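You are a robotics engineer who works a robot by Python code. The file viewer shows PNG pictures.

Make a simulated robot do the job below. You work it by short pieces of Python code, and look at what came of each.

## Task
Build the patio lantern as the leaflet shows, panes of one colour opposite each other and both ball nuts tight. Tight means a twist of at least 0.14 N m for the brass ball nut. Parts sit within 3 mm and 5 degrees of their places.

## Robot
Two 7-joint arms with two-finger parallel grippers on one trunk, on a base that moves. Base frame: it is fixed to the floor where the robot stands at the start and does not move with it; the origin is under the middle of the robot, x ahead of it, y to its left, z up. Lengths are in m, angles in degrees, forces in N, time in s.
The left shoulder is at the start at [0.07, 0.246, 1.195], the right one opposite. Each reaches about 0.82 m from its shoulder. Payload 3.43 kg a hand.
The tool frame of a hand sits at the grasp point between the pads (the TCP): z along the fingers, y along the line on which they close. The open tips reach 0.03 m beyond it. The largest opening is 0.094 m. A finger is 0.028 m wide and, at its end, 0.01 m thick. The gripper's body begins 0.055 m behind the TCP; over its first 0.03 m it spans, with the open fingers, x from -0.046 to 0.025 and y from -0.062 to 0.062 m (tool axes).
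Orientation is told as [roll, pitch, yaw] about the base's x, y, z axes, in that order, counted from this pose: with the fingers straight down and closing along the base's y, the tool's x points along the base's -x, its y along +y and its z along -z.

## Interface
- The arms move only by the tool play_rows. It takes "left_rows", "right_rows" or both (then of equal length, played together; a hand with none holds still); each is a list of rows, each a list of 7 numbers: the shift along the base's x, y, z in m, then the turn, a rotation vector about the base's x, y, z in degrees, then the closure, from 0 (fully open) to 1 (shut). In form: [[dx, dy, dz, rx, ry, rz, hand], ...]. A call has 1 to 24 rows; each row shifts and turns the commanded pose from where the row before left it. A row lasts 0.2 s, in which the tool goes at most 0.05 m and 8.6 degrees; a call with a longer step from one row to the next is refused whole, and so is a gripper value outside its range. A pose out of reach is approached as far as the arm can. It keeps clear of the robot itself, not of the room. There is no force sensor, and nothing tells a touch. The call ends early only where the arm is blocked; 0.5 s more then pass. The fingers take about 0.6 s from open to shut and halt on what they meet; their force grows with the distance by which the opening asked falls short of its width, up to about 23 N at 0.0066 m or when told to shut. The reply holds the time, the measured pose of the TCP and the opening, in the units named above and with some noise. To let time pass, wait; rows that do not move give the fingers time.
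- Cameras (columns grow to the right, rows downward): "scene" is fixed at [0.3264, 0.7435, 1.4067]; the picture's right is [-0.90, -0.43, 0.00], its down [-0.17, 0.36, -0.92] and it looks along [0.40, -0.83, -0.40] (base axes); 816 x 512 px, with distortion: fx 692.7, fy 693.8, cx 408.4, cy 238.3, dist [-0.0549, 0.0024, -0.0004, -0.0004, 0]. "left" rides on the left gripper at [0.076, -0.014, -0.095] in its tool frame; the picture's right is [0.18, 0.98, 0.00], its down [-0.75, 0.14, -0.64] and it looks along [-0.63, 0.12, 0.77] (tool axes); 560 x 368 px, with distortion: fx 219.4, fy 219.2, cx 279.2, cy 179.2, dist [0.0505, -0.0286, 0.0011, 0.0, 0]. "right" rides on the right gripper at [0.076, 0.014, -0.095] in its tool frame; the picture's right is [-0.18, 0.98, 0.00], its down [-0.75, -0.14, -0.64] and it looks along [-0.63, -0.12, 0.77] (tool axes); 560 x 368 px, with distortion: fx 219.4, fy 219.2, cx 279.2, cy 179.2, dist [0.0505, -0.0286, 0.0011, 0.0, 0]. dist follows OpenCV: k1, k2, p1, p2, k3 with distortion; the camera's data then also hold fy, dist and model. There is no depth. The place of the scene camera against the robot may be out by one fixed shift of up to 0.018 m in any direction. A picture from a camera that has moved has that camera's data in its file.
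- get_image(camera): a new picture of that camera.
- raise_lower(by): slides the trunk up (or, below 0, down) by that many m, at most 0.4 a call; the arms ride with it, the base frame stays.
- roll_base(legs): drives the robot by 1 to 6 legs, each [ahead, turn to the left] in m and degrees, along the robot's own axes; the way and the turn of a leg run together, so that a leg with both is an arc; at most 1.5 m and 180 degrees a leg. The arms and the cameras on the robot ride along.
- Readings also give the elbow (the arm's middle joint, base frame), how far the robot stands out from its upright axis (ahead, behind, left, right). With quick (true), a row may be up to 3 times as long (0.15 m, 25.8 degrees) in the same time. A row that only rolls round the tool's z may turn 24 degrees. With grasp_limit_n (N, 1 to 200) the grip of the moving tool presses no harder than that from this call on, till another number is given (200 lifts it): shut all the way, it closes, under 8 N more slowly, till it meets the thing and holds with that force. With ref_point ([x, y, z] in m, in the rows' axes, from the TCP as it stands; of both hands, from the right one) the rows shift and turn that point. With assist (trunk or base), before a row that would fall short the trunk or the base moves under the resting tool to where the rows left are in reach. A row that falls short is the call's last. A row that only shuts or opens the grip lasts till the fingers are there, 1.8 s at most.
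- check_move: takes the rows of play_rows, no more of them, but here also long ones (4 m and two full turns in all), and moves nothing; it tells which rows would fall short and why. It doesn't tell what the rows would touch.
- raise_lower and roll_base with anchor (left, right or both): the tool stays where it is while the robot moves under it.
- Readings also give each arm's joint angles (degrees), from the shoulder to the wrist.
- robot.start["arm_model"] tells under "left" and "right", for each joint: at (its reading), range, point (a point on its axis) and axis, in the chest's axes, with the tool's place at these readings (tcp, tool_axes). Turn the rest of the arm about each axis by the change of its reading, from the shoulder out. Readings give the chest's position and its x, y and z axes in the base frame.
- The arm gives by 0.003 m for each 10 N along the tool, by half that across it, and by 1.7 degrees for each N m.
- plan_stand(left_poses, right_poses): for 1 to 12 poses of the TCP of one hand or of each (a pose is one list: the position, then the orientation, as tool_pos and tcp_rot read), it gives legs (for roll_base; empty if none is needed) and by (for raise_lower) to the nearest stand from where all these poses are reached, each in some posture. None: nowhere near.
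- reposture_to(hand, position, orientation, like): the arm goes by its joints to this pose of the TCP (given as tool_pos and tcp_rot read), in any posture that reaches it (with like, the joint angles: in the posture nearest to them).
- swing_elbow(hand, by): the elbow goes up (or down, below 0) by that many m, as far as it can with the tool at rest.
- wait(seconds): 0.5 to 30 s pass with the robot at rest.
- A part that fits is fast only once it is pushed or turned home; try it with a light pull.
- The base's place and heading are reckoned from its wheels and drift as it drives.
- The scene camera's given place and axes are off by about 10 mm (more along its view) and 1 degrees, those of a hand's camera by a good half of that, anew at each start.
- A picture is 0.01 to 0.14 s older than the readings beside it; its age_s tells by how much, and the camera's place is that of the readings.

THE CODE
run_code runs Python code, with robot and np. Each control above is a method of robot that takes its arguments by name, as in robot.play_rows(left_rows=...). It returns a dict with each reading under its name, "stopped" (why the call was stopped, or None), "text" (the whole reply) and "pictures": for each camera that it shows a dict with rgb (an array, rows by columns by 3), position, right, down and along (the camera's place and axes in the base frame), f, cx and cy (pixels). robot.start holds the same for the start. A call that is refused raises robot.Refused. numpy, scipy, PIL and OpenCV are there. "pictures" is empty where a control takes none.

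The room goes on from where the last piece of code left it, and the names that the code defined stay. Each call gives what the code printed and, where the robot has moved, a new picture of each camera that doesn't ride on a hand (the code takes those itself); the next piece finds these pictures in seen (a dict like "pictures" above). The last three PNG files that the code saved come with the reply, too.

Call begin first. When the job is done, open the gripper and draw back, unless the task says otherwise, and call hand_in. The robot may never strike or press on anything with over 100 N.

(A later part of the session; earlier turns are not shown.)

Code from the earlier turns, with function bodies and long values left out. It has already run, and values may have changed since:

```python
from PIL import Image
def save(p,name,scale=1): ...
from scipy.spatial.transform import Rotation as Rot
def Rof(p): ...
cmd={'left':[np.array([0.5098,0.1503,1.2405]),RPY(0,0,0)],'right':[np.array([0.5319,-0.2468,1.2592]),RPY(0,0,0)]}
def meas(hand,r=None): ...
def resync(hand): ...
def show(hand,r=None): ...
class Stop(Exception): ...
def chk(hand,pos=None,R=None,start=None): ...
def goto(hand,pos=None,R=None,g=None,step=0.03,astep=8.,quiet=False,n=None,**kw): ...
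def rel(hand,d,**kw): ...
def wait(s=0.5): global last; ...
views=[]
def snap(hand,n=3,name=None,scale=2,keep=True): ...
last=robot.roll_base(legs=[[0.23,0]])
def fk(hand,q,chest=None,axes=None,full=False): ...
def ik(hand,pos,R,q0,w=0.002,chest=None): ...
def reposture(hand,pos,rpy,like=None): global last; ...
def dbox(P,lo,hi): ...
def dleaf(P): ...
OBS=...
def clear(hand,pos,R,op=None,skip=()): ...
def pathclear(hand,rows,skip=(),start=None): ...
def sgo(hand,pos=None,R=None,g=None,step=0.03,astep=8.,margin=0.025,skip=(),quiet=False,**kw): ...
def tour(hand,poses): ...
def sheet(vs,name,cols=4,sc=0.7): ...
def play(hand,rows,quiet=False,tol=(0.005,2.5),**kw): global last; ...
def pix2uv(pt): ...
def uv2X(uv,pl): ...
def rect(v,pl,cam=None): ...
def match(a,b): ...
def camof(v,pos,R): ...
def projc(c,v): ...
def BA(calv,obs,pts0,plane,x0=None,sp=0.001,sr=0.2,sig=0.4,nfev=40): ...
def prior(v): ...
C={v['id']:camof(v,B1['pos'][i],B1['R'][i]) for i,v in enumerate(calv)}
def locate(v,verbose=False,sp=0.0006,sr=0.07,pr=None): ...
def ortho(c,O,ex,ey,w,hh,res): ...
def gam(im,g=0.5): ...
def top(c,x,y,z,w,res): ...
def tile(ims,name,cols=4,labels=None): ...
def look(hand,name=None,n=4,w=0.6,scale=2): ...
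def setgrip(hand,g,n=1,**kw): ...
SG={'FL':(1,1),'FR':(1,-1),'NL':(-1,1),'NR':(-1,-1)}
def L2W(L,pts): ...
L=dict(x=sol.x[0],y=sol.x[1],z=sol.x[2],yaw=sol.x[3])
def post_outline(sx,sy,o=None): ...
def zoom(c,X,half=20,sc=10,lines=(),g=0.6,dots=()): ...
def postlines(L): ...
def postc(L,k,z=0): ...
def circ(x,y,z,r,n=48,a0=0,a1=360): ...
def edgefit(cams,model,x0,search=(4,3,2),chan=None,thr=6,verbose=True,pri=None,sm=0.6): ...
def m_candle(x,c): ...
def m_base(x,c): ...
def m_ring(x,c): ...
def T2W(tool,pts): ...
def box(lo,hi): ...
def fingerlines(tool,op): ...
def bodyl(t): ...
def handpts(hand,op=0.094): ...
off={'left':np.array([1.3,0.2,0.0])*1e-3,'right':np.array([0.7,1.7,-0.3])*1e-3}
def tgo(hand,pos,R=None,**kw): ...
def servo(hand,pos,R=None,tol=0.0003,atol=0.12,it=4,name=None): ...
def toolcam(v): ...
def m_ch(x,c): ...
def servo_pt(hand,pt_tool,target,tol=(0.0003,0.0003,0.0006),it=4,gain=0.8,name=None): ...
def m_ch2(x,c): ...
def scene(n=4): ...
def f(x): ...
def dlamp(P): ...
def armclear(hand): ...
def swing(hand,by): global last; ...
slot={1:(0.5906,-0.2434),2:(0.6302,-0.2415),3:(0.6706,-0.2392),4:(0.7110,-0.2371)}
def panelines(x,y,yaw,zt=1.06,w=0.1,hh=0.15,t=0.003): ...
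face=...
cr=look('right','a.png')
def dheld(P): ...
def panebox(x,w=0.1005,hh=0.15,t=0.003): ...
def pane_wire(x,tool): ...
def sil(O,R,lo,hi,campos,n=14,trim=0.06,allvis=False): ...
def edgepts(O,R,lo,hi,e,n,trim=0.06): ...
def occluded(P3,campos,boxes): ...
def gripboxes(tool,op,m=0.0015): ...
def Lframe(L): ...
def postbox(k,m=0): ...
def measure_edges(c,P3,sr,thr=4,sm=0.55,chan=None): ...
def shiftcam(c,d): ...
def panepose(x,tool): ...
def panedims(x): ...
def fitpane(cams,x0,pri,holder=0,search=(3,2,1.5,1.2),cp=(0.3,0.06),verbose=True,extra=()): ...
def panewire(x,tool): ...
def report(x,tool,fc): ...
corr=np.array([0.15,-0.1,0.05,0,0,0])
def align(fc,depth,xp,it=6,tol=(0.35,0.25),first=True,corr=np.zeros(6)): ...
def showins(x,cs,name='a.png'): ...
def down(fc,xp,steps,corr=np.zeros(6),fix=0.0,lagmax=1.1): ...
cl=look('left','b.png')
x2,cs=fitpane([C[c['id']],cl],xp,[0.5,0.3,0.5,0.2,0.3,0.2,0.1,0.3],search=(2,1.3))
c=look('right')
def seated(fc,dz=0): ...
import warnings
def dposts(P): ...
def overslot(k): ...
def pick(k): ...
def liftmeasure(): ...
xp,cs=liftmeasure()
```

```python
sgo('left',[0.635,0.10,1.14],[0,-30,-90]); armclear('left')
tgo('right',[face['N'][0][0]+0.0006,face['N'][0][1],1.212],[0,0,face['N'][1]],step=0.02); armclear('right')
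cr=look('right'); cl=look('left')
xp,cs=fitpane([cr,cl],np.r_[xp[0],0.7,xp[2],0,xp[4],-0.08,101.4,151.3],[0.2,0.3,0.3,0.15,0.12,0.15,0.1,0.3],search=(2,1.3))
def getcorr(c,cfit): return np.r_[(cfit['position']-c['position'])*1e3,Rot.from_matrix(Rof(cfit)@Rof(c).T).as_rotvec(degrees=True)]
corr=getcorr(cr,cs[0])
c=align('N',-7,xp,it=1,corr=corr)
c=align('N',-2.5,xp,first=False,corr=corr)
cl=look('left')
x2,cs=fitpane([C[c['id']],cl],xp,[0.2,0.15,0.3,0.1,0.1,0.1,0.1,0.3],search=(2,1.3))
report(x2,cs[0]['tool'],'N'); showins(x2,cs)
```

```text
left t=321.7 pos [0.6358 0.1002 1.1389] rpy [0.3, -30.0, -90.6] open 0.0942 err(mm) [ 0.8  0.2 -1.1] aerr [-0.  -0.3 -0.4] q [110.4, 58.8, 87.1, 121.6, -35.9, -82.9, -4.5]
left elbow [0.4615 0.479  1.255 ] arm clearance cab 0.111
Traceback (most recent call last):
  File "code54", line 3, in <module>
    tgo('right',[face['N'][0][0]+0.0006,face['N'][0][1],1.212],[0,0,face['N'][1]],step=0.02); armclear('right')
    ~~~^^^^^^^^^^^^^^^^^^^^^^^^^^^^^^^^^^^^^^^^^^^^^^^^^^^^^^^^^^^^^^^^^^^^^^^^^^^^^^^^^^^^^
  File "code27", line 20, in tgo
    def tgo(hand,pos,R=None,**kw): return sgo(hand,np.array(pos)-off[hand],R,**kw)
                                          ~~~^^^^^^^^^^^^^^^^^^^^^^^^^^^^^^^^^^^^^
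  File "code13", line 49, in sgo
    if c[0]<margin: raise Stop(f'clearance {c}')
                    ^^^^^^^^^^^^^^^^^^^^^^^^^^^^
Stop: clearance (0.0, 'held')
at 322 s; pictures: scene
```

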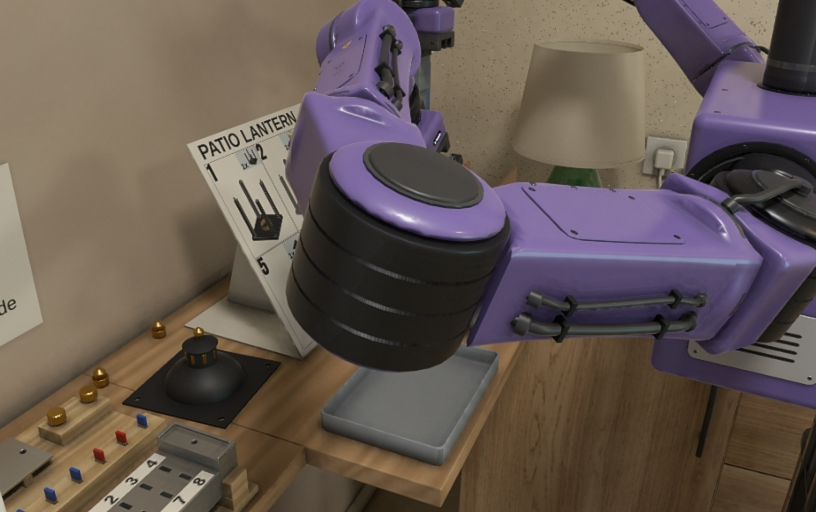

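```python
_clear=clear
def clear(hand,pos,R,op=None,skip=()): return _clear(hand,pos,R,op,tuple(skip)+(('held',) if hand=='right' else ()))
tgo('right',[face['N'][0][0]+0.0006,face['N'][0][1],1.212],[0,0,face['N'][1]],step=0.02); armclear('right')
cr=look('right'); cl=look('left')
xp,cs=fitpane([cr,cl],np.r_[xp[0],0.7,xp[2],0,xp[4],-0.08,101.4,151.3],[0.2,0.3,0.3,0.15,0.12,0.15,0.1,0.3],search=(2,1.3))
def getcorr(c,cfit): return np.r_[(cfit['position']-c['position'])*1e3,Rot.from_matrix(Rof(cfit)@Rof(c).T).as_rotvec(degrees=True)]
corr=getcorr(cr,cs[0])
c=align('N',-7,xp,it=1,corr=corr)
c=align('N',-2.5,xp,first=False,corr=corr)
cl=look('left')
x2,cs=fitpane([C[c['id']],cl],xp,[0.2,0.15,0.3,0.1,0.1,0.1,0.1,0.3],search=(2,1.3))
report(x2,cs[0]['tool'],'N'); showins(x2,cs)
```

```text
right t=323.3 pos [ 0.6133 -0.0724  1.2106] rpy [-0.2, 0.0, 87.9] open 0.007 err(mm) [-1.7  2.7 -1.6] aerr [-0.  -0.2 -0.1] q [145.0, 30.5, 66.8, 108.1, -11.5, -103.7, 10.5]
right elbow [ 0.4591 -0.3687  1.4041] arm clearance held 0.1
view 152 n 132 med 0.07 dpos [-0.07 -0.49  0.75] tool [ 0.6147 -0.0726  1.2121] [-0.15  0.04 87.9 ] tool-cmd [-0.34  2.45 -0.11]
view 153 n 111 med 0.07 dpos [-0.81  0.79 -0.56] tool [0.6356 0.0996 1.1388] [  0.26 -30.02 -90.34] tool-cmd [ 0.64 -0.38 -1.16]
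pane [ -0.57   0.63 123.14   0.05  -0.03  -0.03 101.4  151.29   0.07   0.23] sd [0.17 0.1  0.29 0.06 0.08 0.1  0.1  0.29]
cams [[0.01, -0.03, 0.06, 0.0, 0.02, -0.02], [-0.15, 0.04, 0.19, -0.04, -0.02, -0.02]]
[(0, (0, 0, 0), 11, -0.0), (0, (0, 1, 1), 31, 0.06), (0, (2, 1, 0), 39, -0.02), (1, (0, 1, 1), 40, 0.05), (1, (2, 0, 0), 13, 0.0), (1, (2, 1, 1), 13, 0.24)]
view 154 n 133 med 0.07 dpos [ 0.04 -0.49  0.75] tool [ 0.6148 -0.0727  1.2121] [-0.14  0.04 87.91] tool-cmd [-0.18  2.41 -0.1 ]
along -0.44 mm, across at camera end 0.59, other end 0.50, depth -21.89 -21.87, rot [0.17 0.01 0.05]
view 155 n 129 med 0.08 dpos [-0.07  0.06  0.32] tool [ 0.6152 -0.0739  1.1972] [-0.16  0.02 87.94] tool-cmd [-0.32  1.64 -0.15]
along 0.72 mm, across at camera end 0.10, other end 0.06, depth -6.93 -6.95, rot [ 0.19 -0.01  0.02]
view 156 n 130 med 0.08 dpos [-0.02  0.06  0.3 ] tool [ 0.6152 -0.0739  1.1972] [-0.16  0.02 87.94] tool-cmd [-0.36  1.67 -0.1 ]
along 0.70 mm, across at camera end 0.13, other end 0.09, depth -6.98 -7.00, rot [ 0.19 -0.01  0.02]
view 157 n 125 med 0.07 dpos [ 0.34 -0.1   0.03] tool [ 0.6153 -0.0725  1.1932] [-0.13  0.04 87.92] tool-cmd [-0.24  2.35  0.38]
along -0.63 mm, across at camera end 0.11, other end 0.04, depth -2.99 -2.97, rot [0.16 0.01 0.04]
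view 158 n 126 med 0.07 dpos [ 0.17 -0.11  0.3 ] tool [ 0.6151 -0.0738  1.1927] [-0.14  0.04 87.92] tool-cmd [-0.42  1.57 -0.1 ]
along 0.65 mm, across at camera end 0.24, other end 0.17, depth -2.51 -2.50, rot [0.17 0.01 0.04]
view 159 n 125 med 0.08 dpos [ 0.22 -0.14  0.3 ] tool [ 0.6152 -0.0728  1.1927] [-0.15  0.04 87.92] tool-cmd [-0.52  1.99 -0.15]
along -0.28 mm, across at camera end 0.17, other end 0.10, depth -2.46 -2.44, rot [0.18 0.01 0.04]
view 160 n 111 med 0.08 dpos [-0.36  0.88 -0.83] tool [0.6356 0.0996 1.1389] [  0.26 -30.01 -90.32] tool-cmd [ 0.6  -0.43 -1.12]
pane [ -0.56   0.62 123.14   0.05  -0.01  -0.04 101.4  151.3    0.08   0.2 ] sd [0.16 0.08 0.28 0.05 0.07 0.08 0.1  0.28]
cams [[-0.02, -0.13, 0.04, -0.02, 0.01, 0.01], [-0.1, 0.03, 0.16, -0.03, -0.02, -0.02]]
[(0, (0, 0, 0), 11, 0.01), (0, (0, 1, 1), 31, 0.02), (0, (2, 1, 0), 40, -0.01), (1, (0, 1, 1), 35, -0.03), (1, (2, 0, 0), 17, -0.02), (1, (2, 1, 1), 17, 0.01)]
along -0.12 mm, across at camera end 0.17, other end 0.15, depth -2.45 -2.37, rot [0.18 0.04 0.01]
at 332 s; pictures: scene, a.png
```

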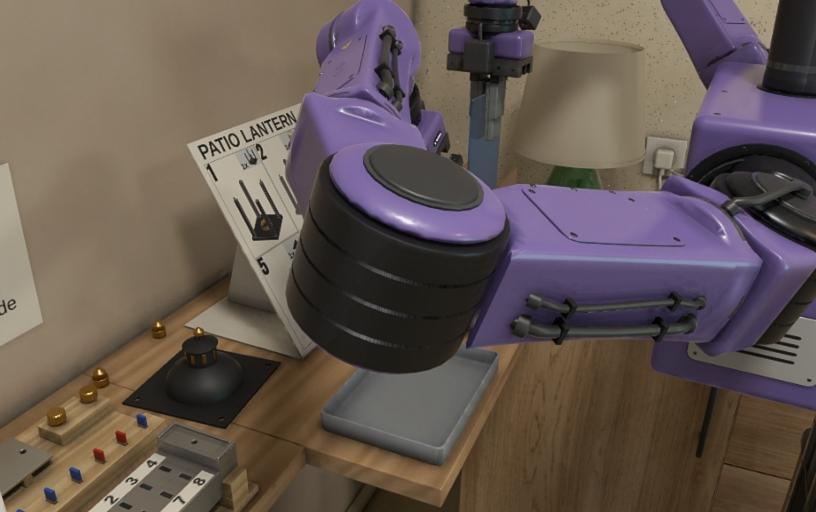

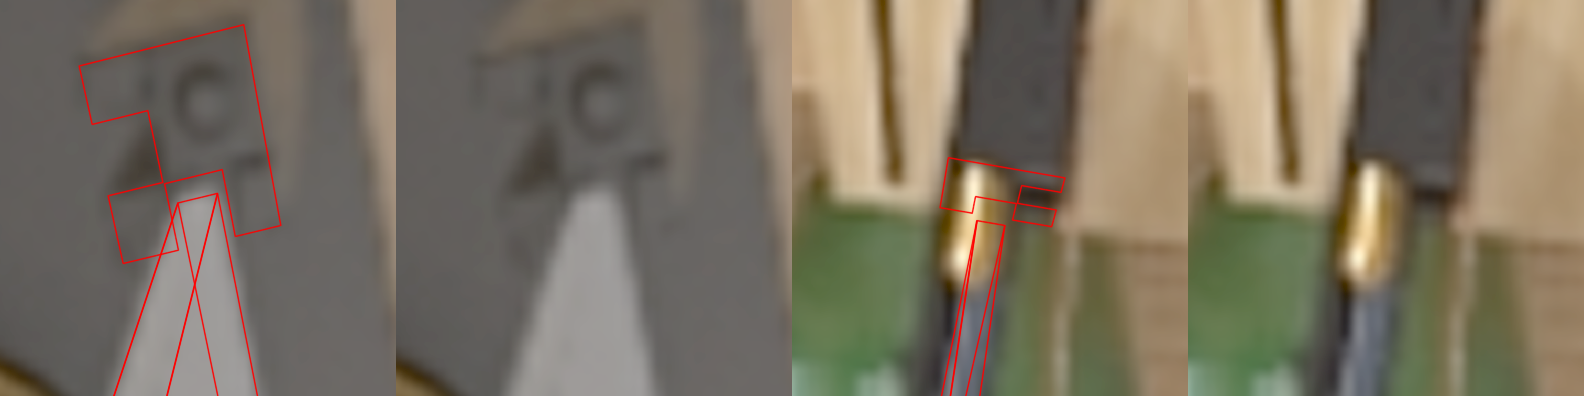

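```python
VERB=False
def look(hand,name=None,n=4,w=0.6,scale=2,verb=None):
    if w: wait(w)
    v=snap(hand,n); c=locate(v,VERB if verb is None else verb); C[v['id']]=c
    if name: save(v,name,scale)
    return c
def insert(fc,xp,corr):
    c,ok=down(fc,xp,[1.5,2,2.5,3],corr,fix=0.3)
    cl=look('left')
    x2,cs=fitpane([C[c['id']],cl],xp,[0.5,0.3,0.5,0.2,0.3,0.2,0.1,0.3],search=(2,1.3))
    report(x2,cs[0]['tool'],fc); showins(x2,cs)
    if not ok or np.abs(x2-xp)[:3].max()>0.6 or np.abs(x2-xp)[3:6].max()>0.35: print('not free'); return False
    c,ok=down(fc,xp,[6,10,15,15,15,15,15,15,15,12,8],corr,fix=0.4,lagmax=1.5)
    armclear('right'); save(c,'b.png',2); return ok
xp=x2
print(insert('N',xp,corr))
```

```text
along -0.28 mm, across at camera end -0.10, other end -0.14, depth -0.87 -0.83, rot [0.17 0.03 0.02]
along -0.29 mm, across at camera end -0.43, other end -0.44, depth 0.57 0.61, rot [0.15 0.02 0.01]
along -0.18 mm, across at camera end -0.01, other end -0.06, depth 3.42 3.48, rot [0.19 0.04 0.03]
along 0.06 mm, across at camera end 0.27, other end 0.21, depth 6.42 6.45, rot [0.17 0.01 0.03]
pane [ -0.49   0.65 123.22   0.03   0.05  -0.09 101.4  151.28   0.04   0.23] sd [0.32 0.12 0.47 0.07 0.13 0.13 0.1  0.29]
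cams [[-0.07, -0.1, 0.06, -0.01, 0.03, -0.01], [-0.11, 0.05, 0.17, -0.03, -0.02, -0.02]]
[(0, (0, 0, 0), 11, 0.02), (0, (0, 1, 1), 30, 0.04), (0, (2, 1, 0), 39, -0.0), (1, (0, 1, 1), 32, -0.06), (1, (2, 0, 0), 16, 0.05), (1, (2, 1, 1), 20, -0.02)]
along 0.23 mm, across at camera end 0.35, other end 0.41, depth 6.46 6.61, rot [ 0.14  0.08 -0.03]
along -0.75 mm, across at camera end 0.12, other end 0.06, depth 12.45 12.52, rot [0.18 0.04 0.04]
along -0.48 mm, across at camera end 0.24, other end 0.17, depth 22.54 22.60, rot [0.21 0.03 0.04]
along -0.36 mm, across at camera end -0.38, other end -0.44, depth 37.60 37.67, rot [0.15 0.04 0.04]
along 0.03 mm, across at camera end -0.31, other end -0.37, depth 52.76 52.78, rot [0.19 0.02 0.03]
along -0.02 mm, across at camera end 0.14, other end 0.03, depth 67.98 68.07, rot [0.18 0.05 0.06]
along -0.39 mm, across at camera end -0.19, other end -0.27, depth 82.78 82.86, rot [0.17 0.04 0.05]
along -0.29 mm, across at camera end -0.14, other end -0.20, depth 97.78 97.85, rot [0.19 0.04 0.03]
along -0.71 mm, across at camera end 0.12, other end -0.00, depth 112.69 112.80, rot [0.21 0.06 0.07]
along 0.23 mm, across at camera end 0.55, other end 0.49, depth 128.01 128.10, rot [0.18 0.05 0.03]
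along 0.07 mm, across at camera end -0.09, other end -0.22, depth 139.07 139.21, rot [0.15 0.08 0.07]
along 0.50 mm, across at camera end 0.13, other end 0.04, depth 147.28 147.41, rot [0.15 0.07 0.05]
right elbow [ 0.5116 -0.3716  1.3476] arm clearance lantern 0.101
True
at 357 s; pictures: scene, a.png, b.png
```

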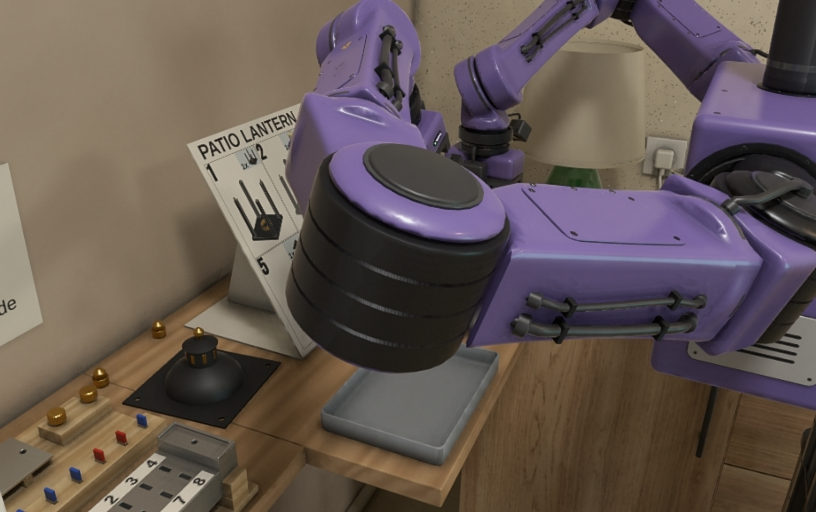

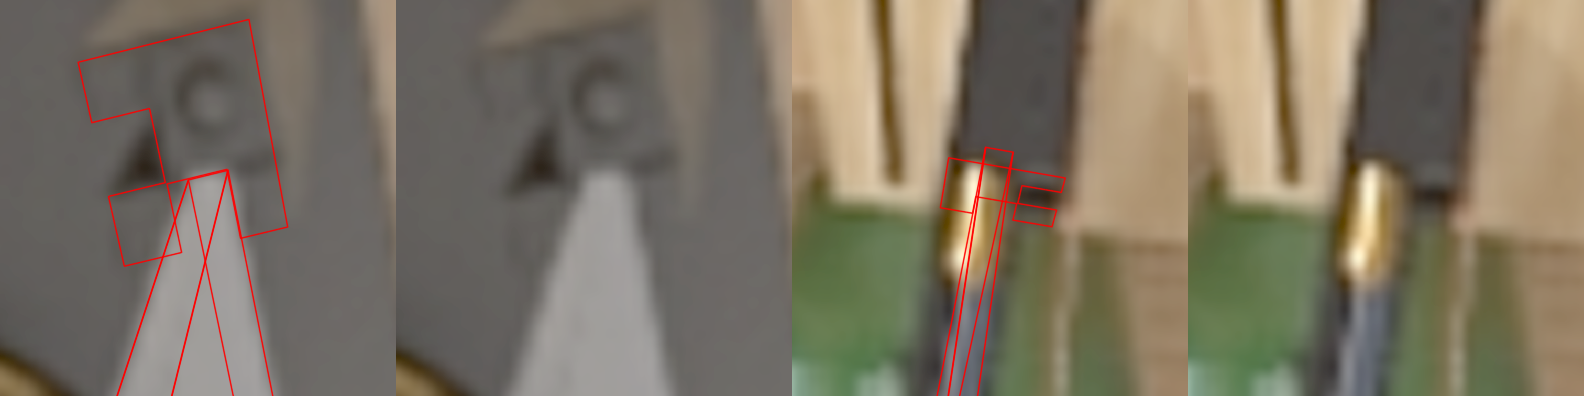

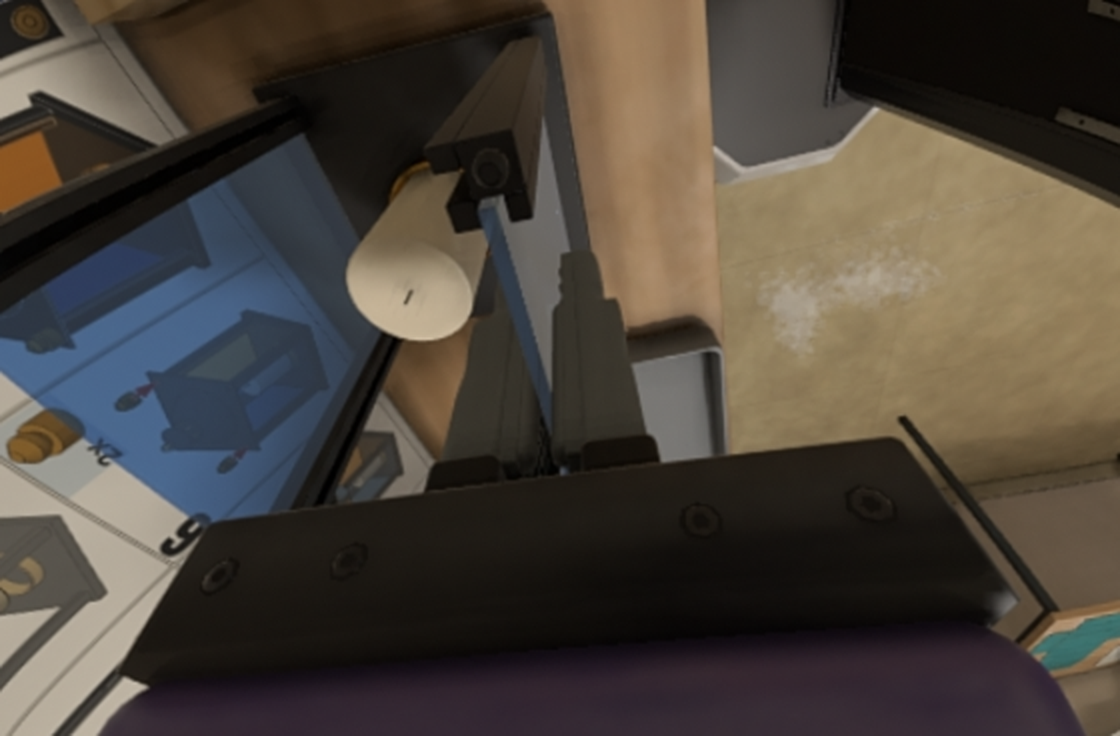

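```python
def seat(fc,xp,corr,k):
    c=shiftcam(C[views[-1]['id']],corr); m,_,_=report(xp,c['tool'],fc)
    rest=153.0-m[2]
    c,ok=down(fc,xp,[rest-3,1.5,1,0.7],corr,fix=0.0,lagmax=0.95)
    setgrip('right',0.8)
    c=look('right')
    rel('right',[0,0,0.095],step=0.015)
    c2=look('right')
    tile([zoom(j,postc(L,k),40,5,[seated(fc)]+postlines(L)) for j in [c,c2]],'c.png',2)
seat('N',xp,corr,'NR')
overslot(2)
if last['right_elbow'][2]<1.34: swing('right',1.35-last['right_elbow'][2])
pick(2)
```

```text
along 0.50 mm, across at camera end 0.13, other end 0.04, depth 147.28 147.41, rot [0.15 0.07 0.05]
along 0.30 mm, across at camera end -0.32, other end -0.37, depth 149.49 149.63, rot [0.12 0.08 0.03]
along 0.21 mm, across at camera end -0.23, other end -0.30, depth 151.55 151.66, rot [0.15 0.07 0.04]
along 0.22 mm, across at camera end -0.40, other end -0.51, depth 152.63 152.72, rot [0.2  0.05 0.06]
along 0.18 mm, across at camera end -0.05, other end -0.19, depth 152.86 152.81, rot [ 0.21 -0.03  0.08]
right t=362.1 pos [ 0.6151 -0.0746  1.0365] rpy [-0.3, -0.1, 87.9] open 0.0191 err(mm) [-0.4  1.6 -0.5] aerr [ 0.1 -0.3 -0.1] q [127.8, 30.5, 59.3, 120.7, -43.0, -79.5, 11.0]
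right t=364.6 pos [ 0.6167 -0.0732  1.1322] rpy [-0.3, -0.1, 87.9] open 0.0191 err(mm) [1.2 3.  0.2] aerr [ 0.1 -0.3 -0.1] q [137.1, 32.1, 64.9, 116.0, -25.7, -92.6, 10.6]
right t=367.0 pos [ 0.6292 -0.2413  1.1343] rpy [-0.1, -0.2, 92.8] open 0.0231 err(mm) [-1.2  3.4 -0.8] aerr [ 0.2 -0.1 -0.3] q [142.3, 62.5, 56.0, 122.2, -28.6, -110.0, -4.6]
right elbow [ 0.4051 -0.4926  1.3091] arm clearance lamp 0.073
right t=368.1 pos [ 0.6296 -0.2416  1.1348] rpy [0.0, 0.2, 93.4] open 0.0231 err(mm) [-0.8  3.1 -0.3] aerr [-0.2 -0.   0.3] q [155.0, 56.7, 41.6, 122.1, -27.3, -101.1, -13.0]
right elbow [ 0.3913 -0.4786  1.3457] arm clearance lamp 0.105
right t=369.0 pos [ 0.6281 -0.2416  1.0979] rpy [0.0, 0.2, 93.4] open 0.0231 err(mm) [-2.3  3.1 -2.2] aerr [-0.2 -0.   0.3] q [151.5, 57.9, 39.9, 124.7, -34.1, -95.8, -13.7]
right t=371.3 pos [ 0.6301 -0.2443  1.0312] rpy [0.0, 0.2, 93.4] open 0.0231 err(mm) [-1.8  1.3 -1.1] aerr [-0.2 -0.   0.3] q [143.7, 58.3, 36.6, 127.0, -46.9, -85.6, -15.4]
right elbow [ 0.4152 -0.4844  1.3167] arm clearance lamp 0.064
   e [-0.21  0.95 -0.66]
   e [-0.05  0.32  0.13]
right t=373.9 pos [ 0.63   -0.2425  1.0319] rpy [0.0, 0.1, 93.4] open 0.0069 err(mm) [-1.9  2.4  0.2] aerr [-0.1 -0.   0.3] q [143.6, 58.1, 36.6, 127.0, -47.0, -85.4, -15.3]
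right t=374.6 pos [ 0.63   -0.2425  1.0319] rpy [0.0, 0.1, 93.4] open 0.0069 err(mm) [-1.9  2.4  0.2] aerr [-0.1 -0.   0.3] q [143.6, 58.1, 36.6, 127.0, -47.0, -85.4, -15.3]
right t=376.3 pos [ 0.6305 -0.2424  1.0363] rpy [0.0, 0.0, 93.3] open 0.0069 err(mm) [-1.4  2.5 -1.4] aerr [ 0.  -0.   0.2] q [144.4, 58.1, 36.6, 126.9, -45.9, -86.1, -15.3]
at 377 s; pictures: scene, c.png, a.png, b.png
```

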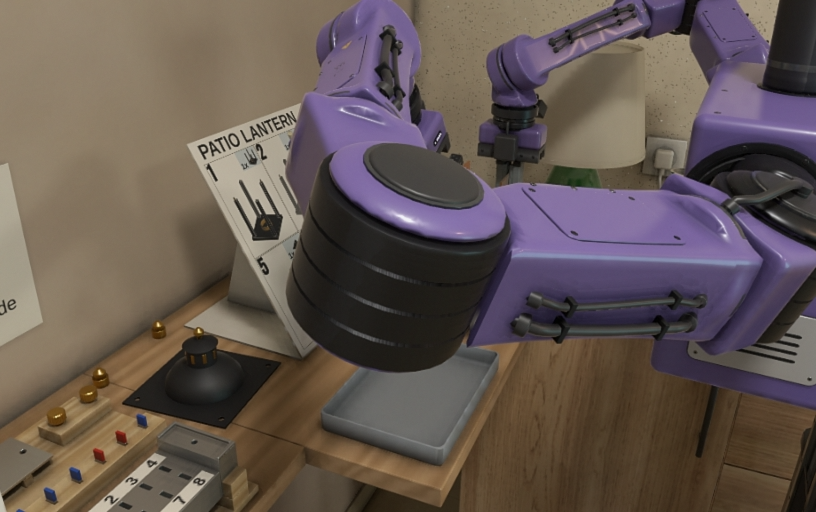

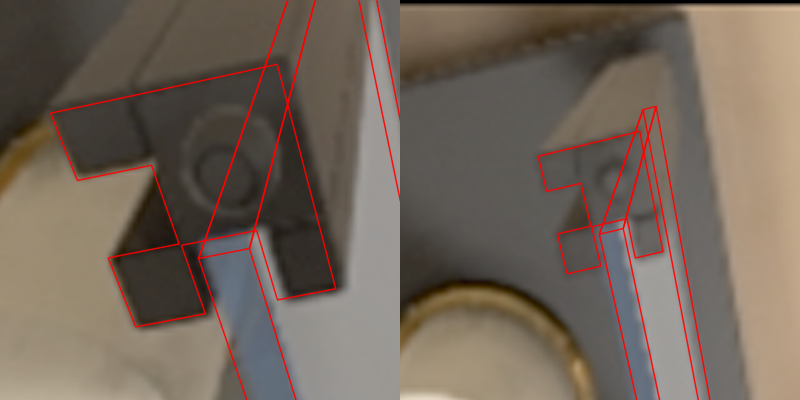

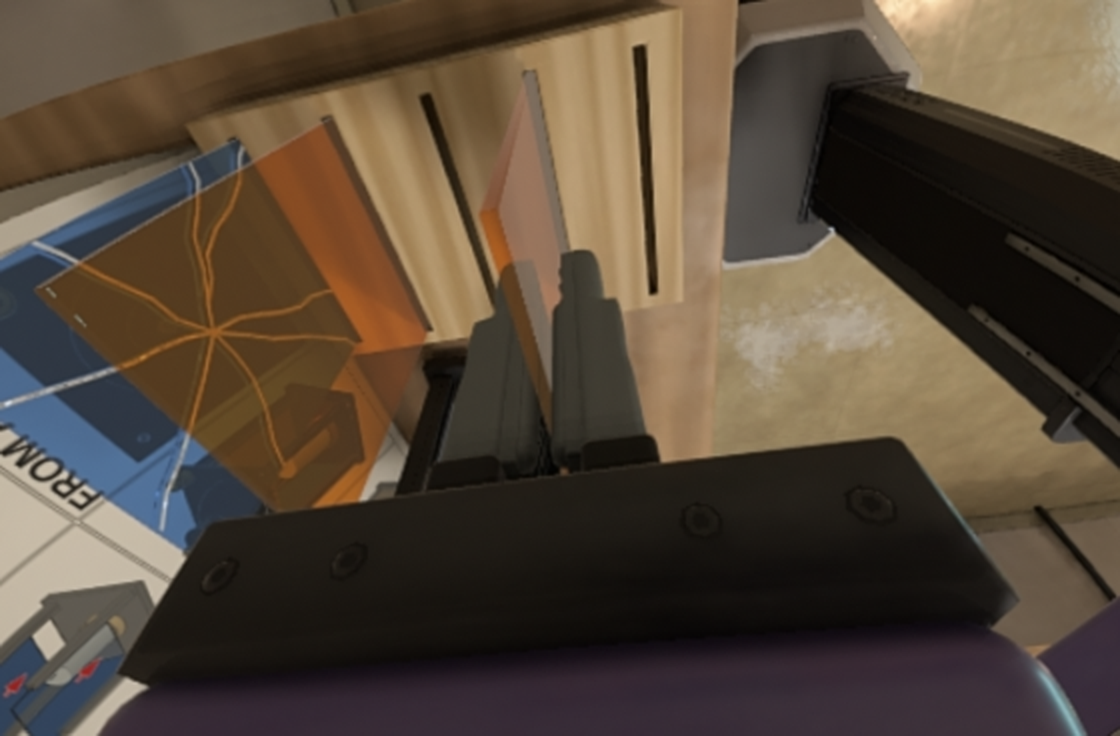

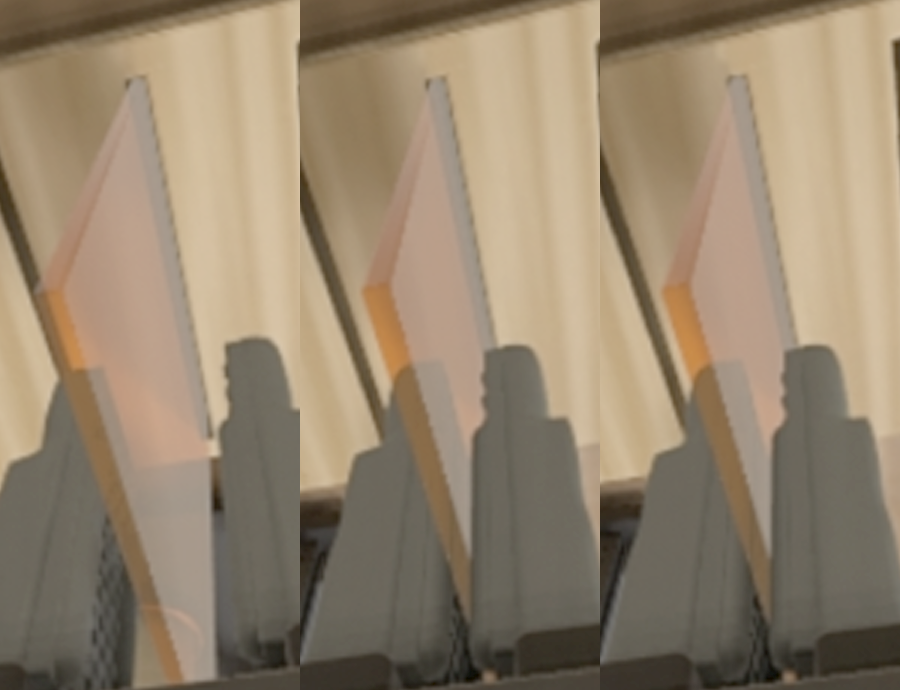

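```python
def liftto(fc,lpos,lrpy):
    rel('right',[0,0,0.03],step=0.005,quiet=True)
    rel('right',[0,0,1.222-cmd['right'][0][2]],step=0.025,quiet=True)
    OBS['held']=dheld
    off['right']=np.array([0.4,2.2,-0.2])*1e-3
    tgo('right',[0.668,-0.15,1.222],[0,0,face[fc][1]],step=0.02,astep=6); armclear('right')
    tgo('right',[face[fc][0][0],face[fc][0][1]-0.0006,1.212],step=0.02); armclear('right')
    sgo('left',lpos,lrpy); armclear('left')
    cl=look('left',verb=True); cr=look('right',verb=True)
    x,cs=fitpane([cr,cl],[-0.5,0.65,123.2,0.03,0,-0.05,101.4,151.3],[1.5,0.2,1,0.1,0.6,0.12,0.6,1])
    ln=[panewire(x,cs[0]['tool'])]+postlines(L); O,R=panepose(x,cs[0]['tool'])
    tile([zoom(cs[0],O+R@[0.03,0,-0.02],(60,70),5,ln,g=0.7),zoom(cs[1],O+R@[0,0,-0.03],(60,70),5,ln,g=0.7)],'a.png',2)
    report(x,cs[0]['tool'],fc)
    return x,getcorr(cr,cs[0])
xp,corr=liftto('R',[0.69,0.02,1.16],[0,-40,-80])
```

```text
right t=384.3 pos [ 0.6655 -0.1505  1.2209] rpy [-0.1, -0.1, -1.9] open 0.0069 err(mm) [-2.1  1.7 -1.3] aerr [-0.1 -0.1  0.1] q [160.2, 27.7, 41.1, 102.5, -4.2, -97.8, 74.3]
right elbow [ 0.408  -0.3629  1.4367] arm clearance held 0.099
right t=385.3 pos [ 0.6648 -0.1297  1.2113] rpy [0.0, -0.2, -1.9] open 0.0069 err(mm) [-1.8  1.6 -0.9] aerr [-0.  -0.2  0.1] q [158.2, 25.5, 43.1, 102.7, -5.1, -95.2, 75.7]
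right elbow [ 0.4182 -0.3526  1.4376] arm clearance held 0.099
left t=386.7 pos [0.6892 0.0189 1.1597] rpy [-0.2, -39.8, -79.9] open 0.0942 err(mm) [-0.8 -1.1 -0.3] aerr [ 0.2  0.2 -0. ] q [108.1, 45.7, 88.2, 111.7, -45.5, -66.8, 2.2]
left elbow [0.5103 0.433  1.2649] arm clearance cab 0.157
view 190 n 109 med 0.12 dpos [-0.21 -0.19 -0.83] tool [0.6896 0.0194 1.1584] [ -0.09 -40.05 -79.92] tool-cmd [-0.38 -0.55 -1.6 ]
view 191 n 81 med 0.08 dpos [ 0.5   0.52 -0.74] tool [ 0.6657 -0.1285  1.2106] [-0.04 -0.04 -1.88] tool-cmd [-0.92  2.85 -1.59]
pane [ -0.62   0.76 122.47   0.06  -0.08  -0.04 101.17 151.27  -0.     0.23] sd [0.24 0.12 0.37 0.07 0.15 0.11 0.41 0.79]
cams [[-0.43, -0.09, 0.14, -0.01, 0.06, -0.0], [-0.22, 0.17, 0.16, -0.01, 0.03, 0.02]]
[(0, (0, 0, 0), 12, -0.02), (0, (0, 1, 1), 31, 0.02), (0, (2, 1, 0), 37, 0.01), (1, (0, 1, 1), 30, -0.03), (1, (2, 0, 1), 28, -0.03)]
along 1.26 mm, across at camera end 0.37, other end 0.69, depth -21.02 -21.13, rot [ 0.11 -0.06 -0.18]
at 388 s; pictures: scene, a.png
```

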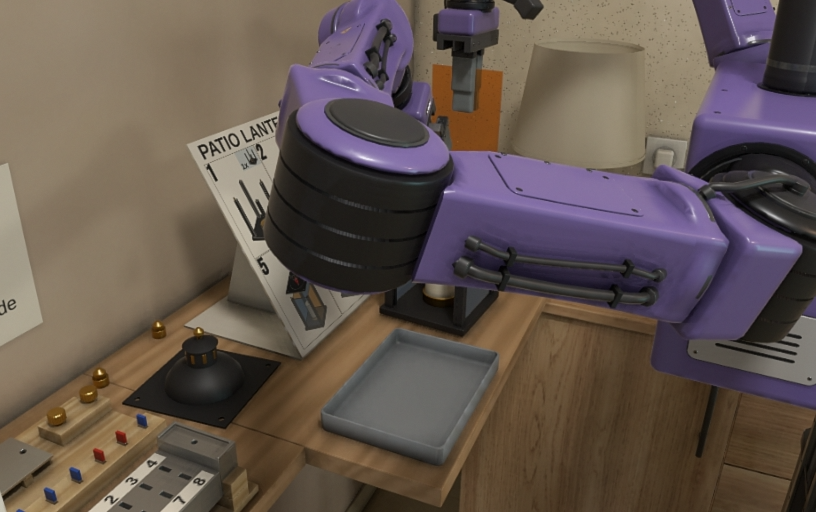

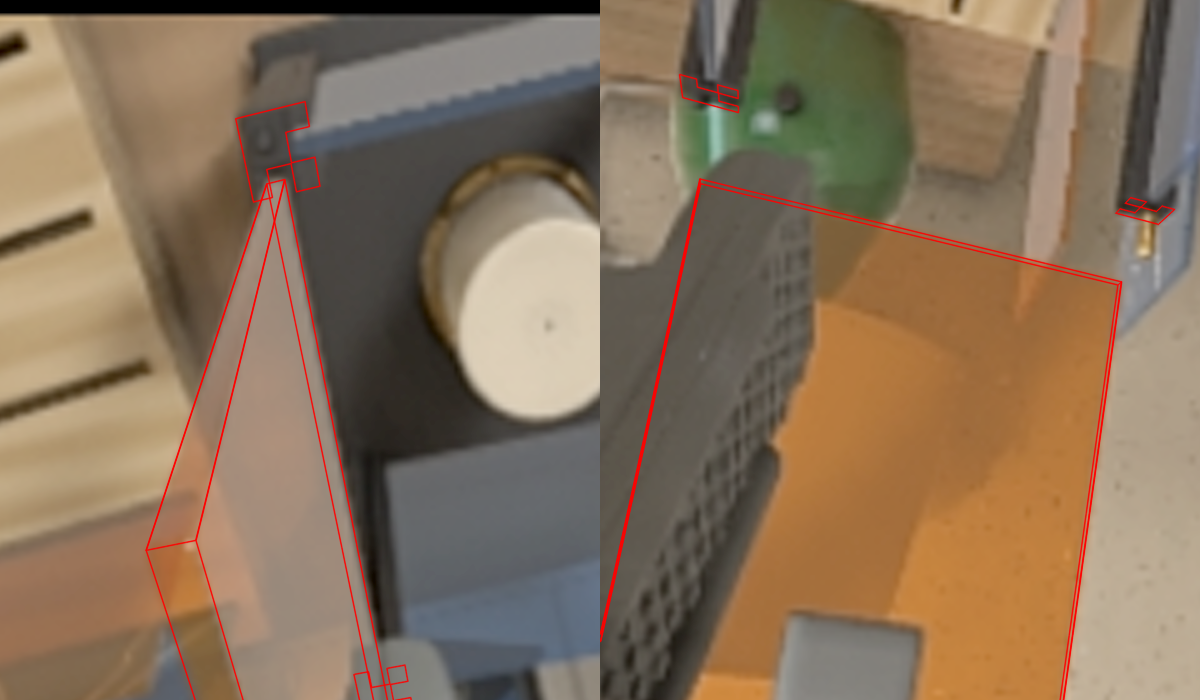

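```python
sgo('left',[0.675,0.02,1.16],[0,-38,-88])
c=align('R',-7,xp,it=1,corr=corr)
cl=look('left',verb=True); cr=look('right',verb=True)
xp,cs=fitpane([cr,cl],xp,[0.5,0.15,0.5,0.1,0.2,0.1,0.5,0.5],search=(2,1.3)); corr=getcorr(cr,cs[0])
c=align('R',-2.5,xp,first=False,corr=corr)
cl=look('left')
x2,cs=fitpane([C[c['id']],cl],xp,[0.2,0.15,0.3,0.1,0.1,0.1,0.2,0.3],search=(2,1.3))
report(x2,cs[0]['tool'],'R'); showins(x2,cs)
ln=[panewire(x2,cs[0]['tool'])]+postlines(L); Image.fromarray(zoom(cs[1],face['R'][0],(65,35),8,ln,g=0.7)).save('b.png')
```

```text
left t=388.8 pos [0.6763 0.0195 1.1582] rpy [-0.1, -38.1, -87.8] open 0.0942 err(mm) [ 1.3 -0.5 -1.8] aerr [-0.1  0.1  0.1] q [107.5, 44.9, 89.3, 110.6, -39.4, -72.0, -4.4]
along 1.23 mm, across at camera end 0.29, other end 0.62, depth -20.91 -21.04, rot [ 0.09 -0.07 -0.19]
along 0.16 mm, across at camera end 0.11, other end -0.32, depth -6.98 -6.87, rot [0.13 0.06 0.24]
view 194 n 91 med 0.09 dpos [-0.28 -0.12 -0.73] tool [0.6756 0.0198 1.1585] [ -0.22 -38.09 -87.78] tool-cmd [ 0.58 -0.22 -1.49]
view 195 n 86 med 0.1 dpos [ 0.14  0.71 -0.68] tool [ 0.667  -0.1291  1.1965] [-0.05  0.08 -2.3 ] tool-cmd [-0.81  2.71 -1.7 ]
pane [ -0.56   0.77 122.43   0.09  -0.1   -0.02 101.13 151.43   0.05   0.21] sd [0.19 0.1  0.31 0.06 0.1  0.09 0.3  0.45]
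cams [[-0.52, 0.02, 0.06, 0.0, 0.05, -0.01], [-0.18, 0.15, 0.16, -0.01, 0.05, 0.04]]
[(0, (0, 0, 0), 14, -0.03), (0, (0, 1, 1), 31, -0.05), (0, (2, 1, 0), 38, 0.03), (1, (0, 1, 1), 34, -0.01), (1, (2, 0, 1), 31, 0.0), (1, (2, 1, 1), 29, -0.06)]
along 0.29 mm, across at camera end 0.32, other end -0.16, depth -7.00 -6.95, rot [0.14 0.03 0.27]
along -0.25 mm, across at camera end -0.07, other end 0.34, depth -2.81 -2.79, rot [ 0.11  0.01 -0.23]
pane [ -0.57   0.76 122.36   0.09  -0.11  -0.   101.13 151.48   0.05   0.22] sd [0.13 0.09 0.23 0.05 0.07 0.09 0.17 0.28]
cams [[-0.56, -0.01, 0.14, -0.0, 0.06, -0.01], [-0.19, 0.16, 0.14, -0.01, 0.04, 0.03]]
[(0, (0, 0, 0), 14, -0.01), (0, (0, 1, 1), 31, -0.04), (0, (2, 1, 0), 38, 0.02), (1, (0, 1, 1), 37, -0.02), (1, (2, 0, 1), 31, 0.03), (1, (2, 1, 1), 28, -0.05)]
along -0.20 mm, across at camera end -0.12, other end 0.26, depth -2.94 -2.93, rot [ 0.12  0.01 -0.22]
at 395 s; pictures: scene, a.png, b.png
```

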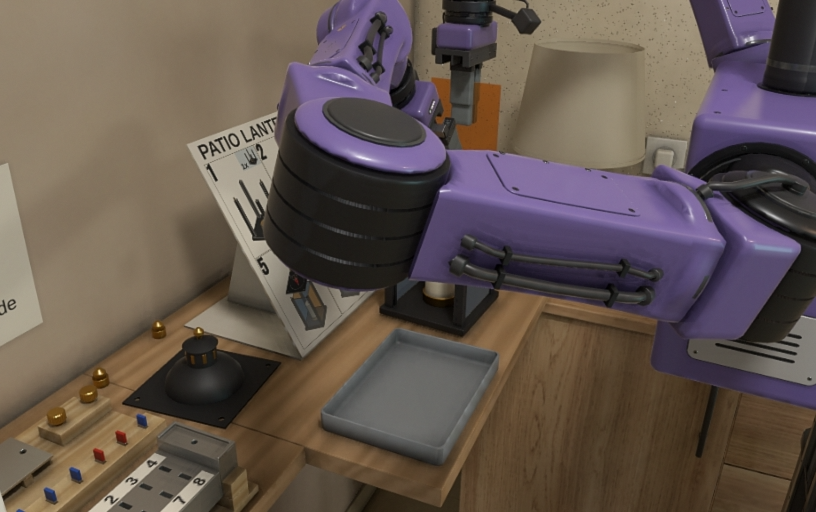

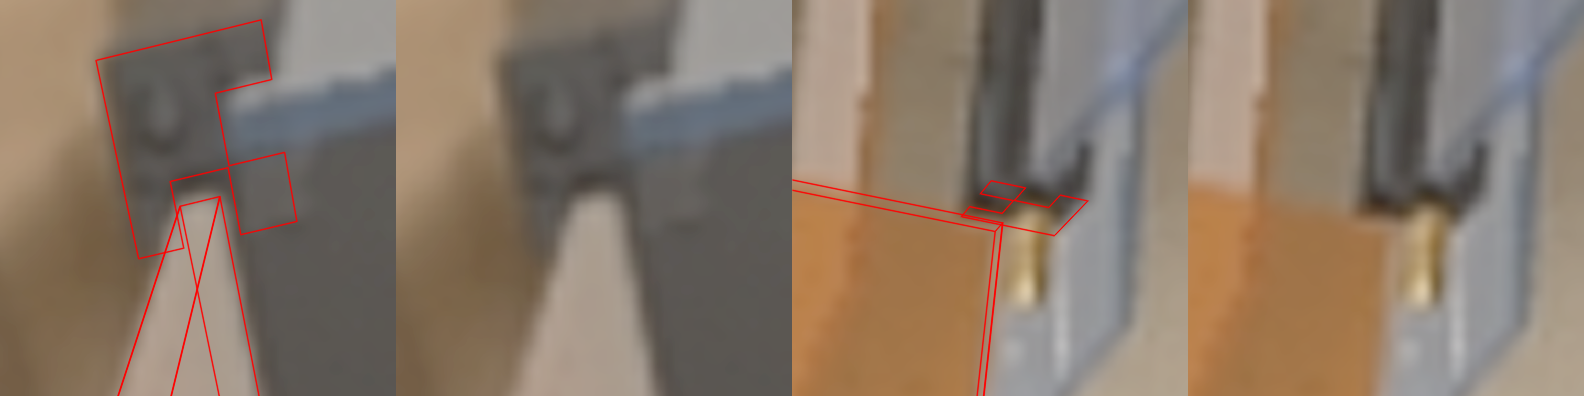

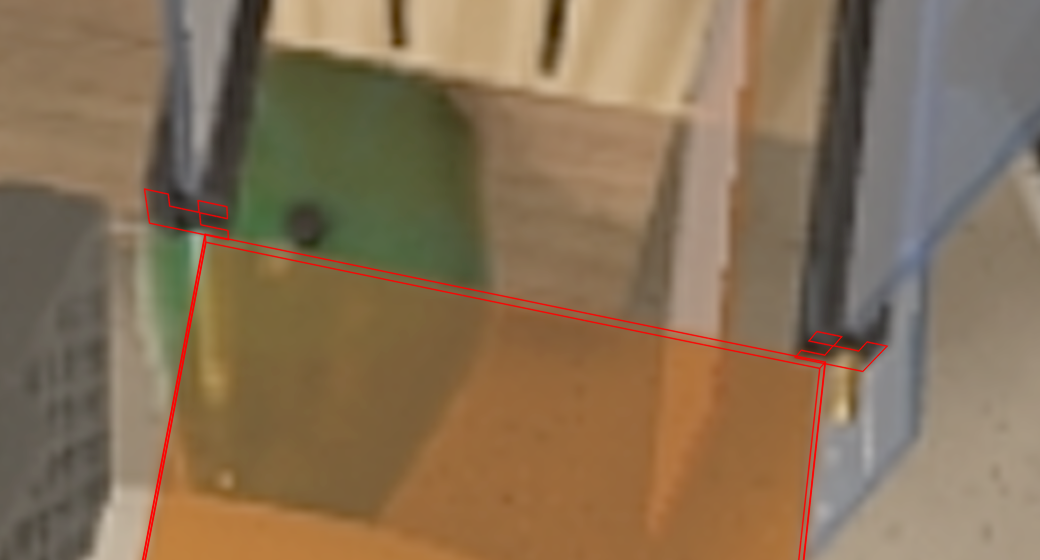

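```python
xp=x2; corr=getcorr(C[c['id']],cs[0])
ok=insert('R',xp,corr); print(ok)
```

```text
along -0.39 mm, across at camera end 0.03, other end 0.35, depth -1.63 -1.57, rot [ 0.15  0.04 -0.18]
along 0.40 mm, across at camera end -0.50, other end -0.19, depth 0.18 0.20, rot [ 0.14  0.01 -0.18]
along -0.09 mm, across at camera end -0.01, other end 0.33, depth 2.56 2.61, rot [ 0.17  0.02 -0.19]
along 0.21 mm, across at camera end -0.27, other end 0.05, depth 5.88 5.92, rot [ 0.15  0.02 -0.18]
pane [ -0.56   0.76 122.4    0.1   -0.08  -0.01 101.12 151.52   0.09   0.2 ] sd [0.21 0.12 0.3  0.06 0.1  0.14 0.1  0.29]
cams [[-0.53, -0.1, 0.09, -0.01, 0.07, -0.02], [-0.2, 0.16, 0.13, -0.01, 0.03, 0.03]]
[(0, (0, 0, 0), 14, 0.0), (0, (0, 1, 1), 30, -0.02), (0, (2, 1, 0), 38, 0.0), (1, (0, 1, 1), 38, 0.01), (1, (2, 0, 1), 32, -0.01), (1, (2, 1, 1), 28, -0.02)]
along 0.22 mm, across at camera end -0.41, other end -0.09, depth 5.94 6.05, rot [ 0.17  0.06 -0.18]
along -0.08 mm, across at camera end 0.00, other end 0.24, depth 11.69 11.72, rot [ 0.19  0.02 -0.14]
along 0.50 mm, across at camera end 0.04, other end 0.33, depth 22.14 22.16, rot [ 0.15  0.01 -0.16]
along -0.12 mm, across at camera end 0.09, other end 0.40, depth 37.06 37.14, rot [ 0.18  0.04 -0.17]
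along -0.26 mm, across at camera end -0.00, other end 0.29, depth 51.80 51.86, rot [ 0.19  0.04 -0.17]
along -0.33 mm, across at camera end -0.25, other end 0.05, depth 66.66 66.75, rot [ 0.17  0.05 -0.17]
along -0.21 mm, across at camera end 0.28, other end 0.63, depth 82.10 82.14, rot [ 0.15  0.02 -0.2 ]
along -0.04 mm, across at camera end 0.01, other end 0.29, depth 97.01 97.08, rot [ 0.16  0.04 -0.16]
along 0.14 mm, across at camera end 0.15, other end 0.45, depth 112.09 112.13, rot [ 0.15  0.02 -0.17]
along -0.32 mm, across at camera end 0.11, other end 0.41, depth 127.32 127.36, rot [ 0.16  0.02 -0.17]
along 0.17 mm, across at camera end -0.01, other end 0.22, depth 138.99 138.99, rot [ 0.17 -0.   -0.13]
along 0.26 mm, across at camera end 0.83, other end 0.98, depth 146.83 146.94, rot [ 0.18  0.07 -0.09]
right elbow [ 0.4765 -0.3485  1.4   ] arm clearance held 0.099
True
at 419 s; pictures: scene, a.png, b.png
```

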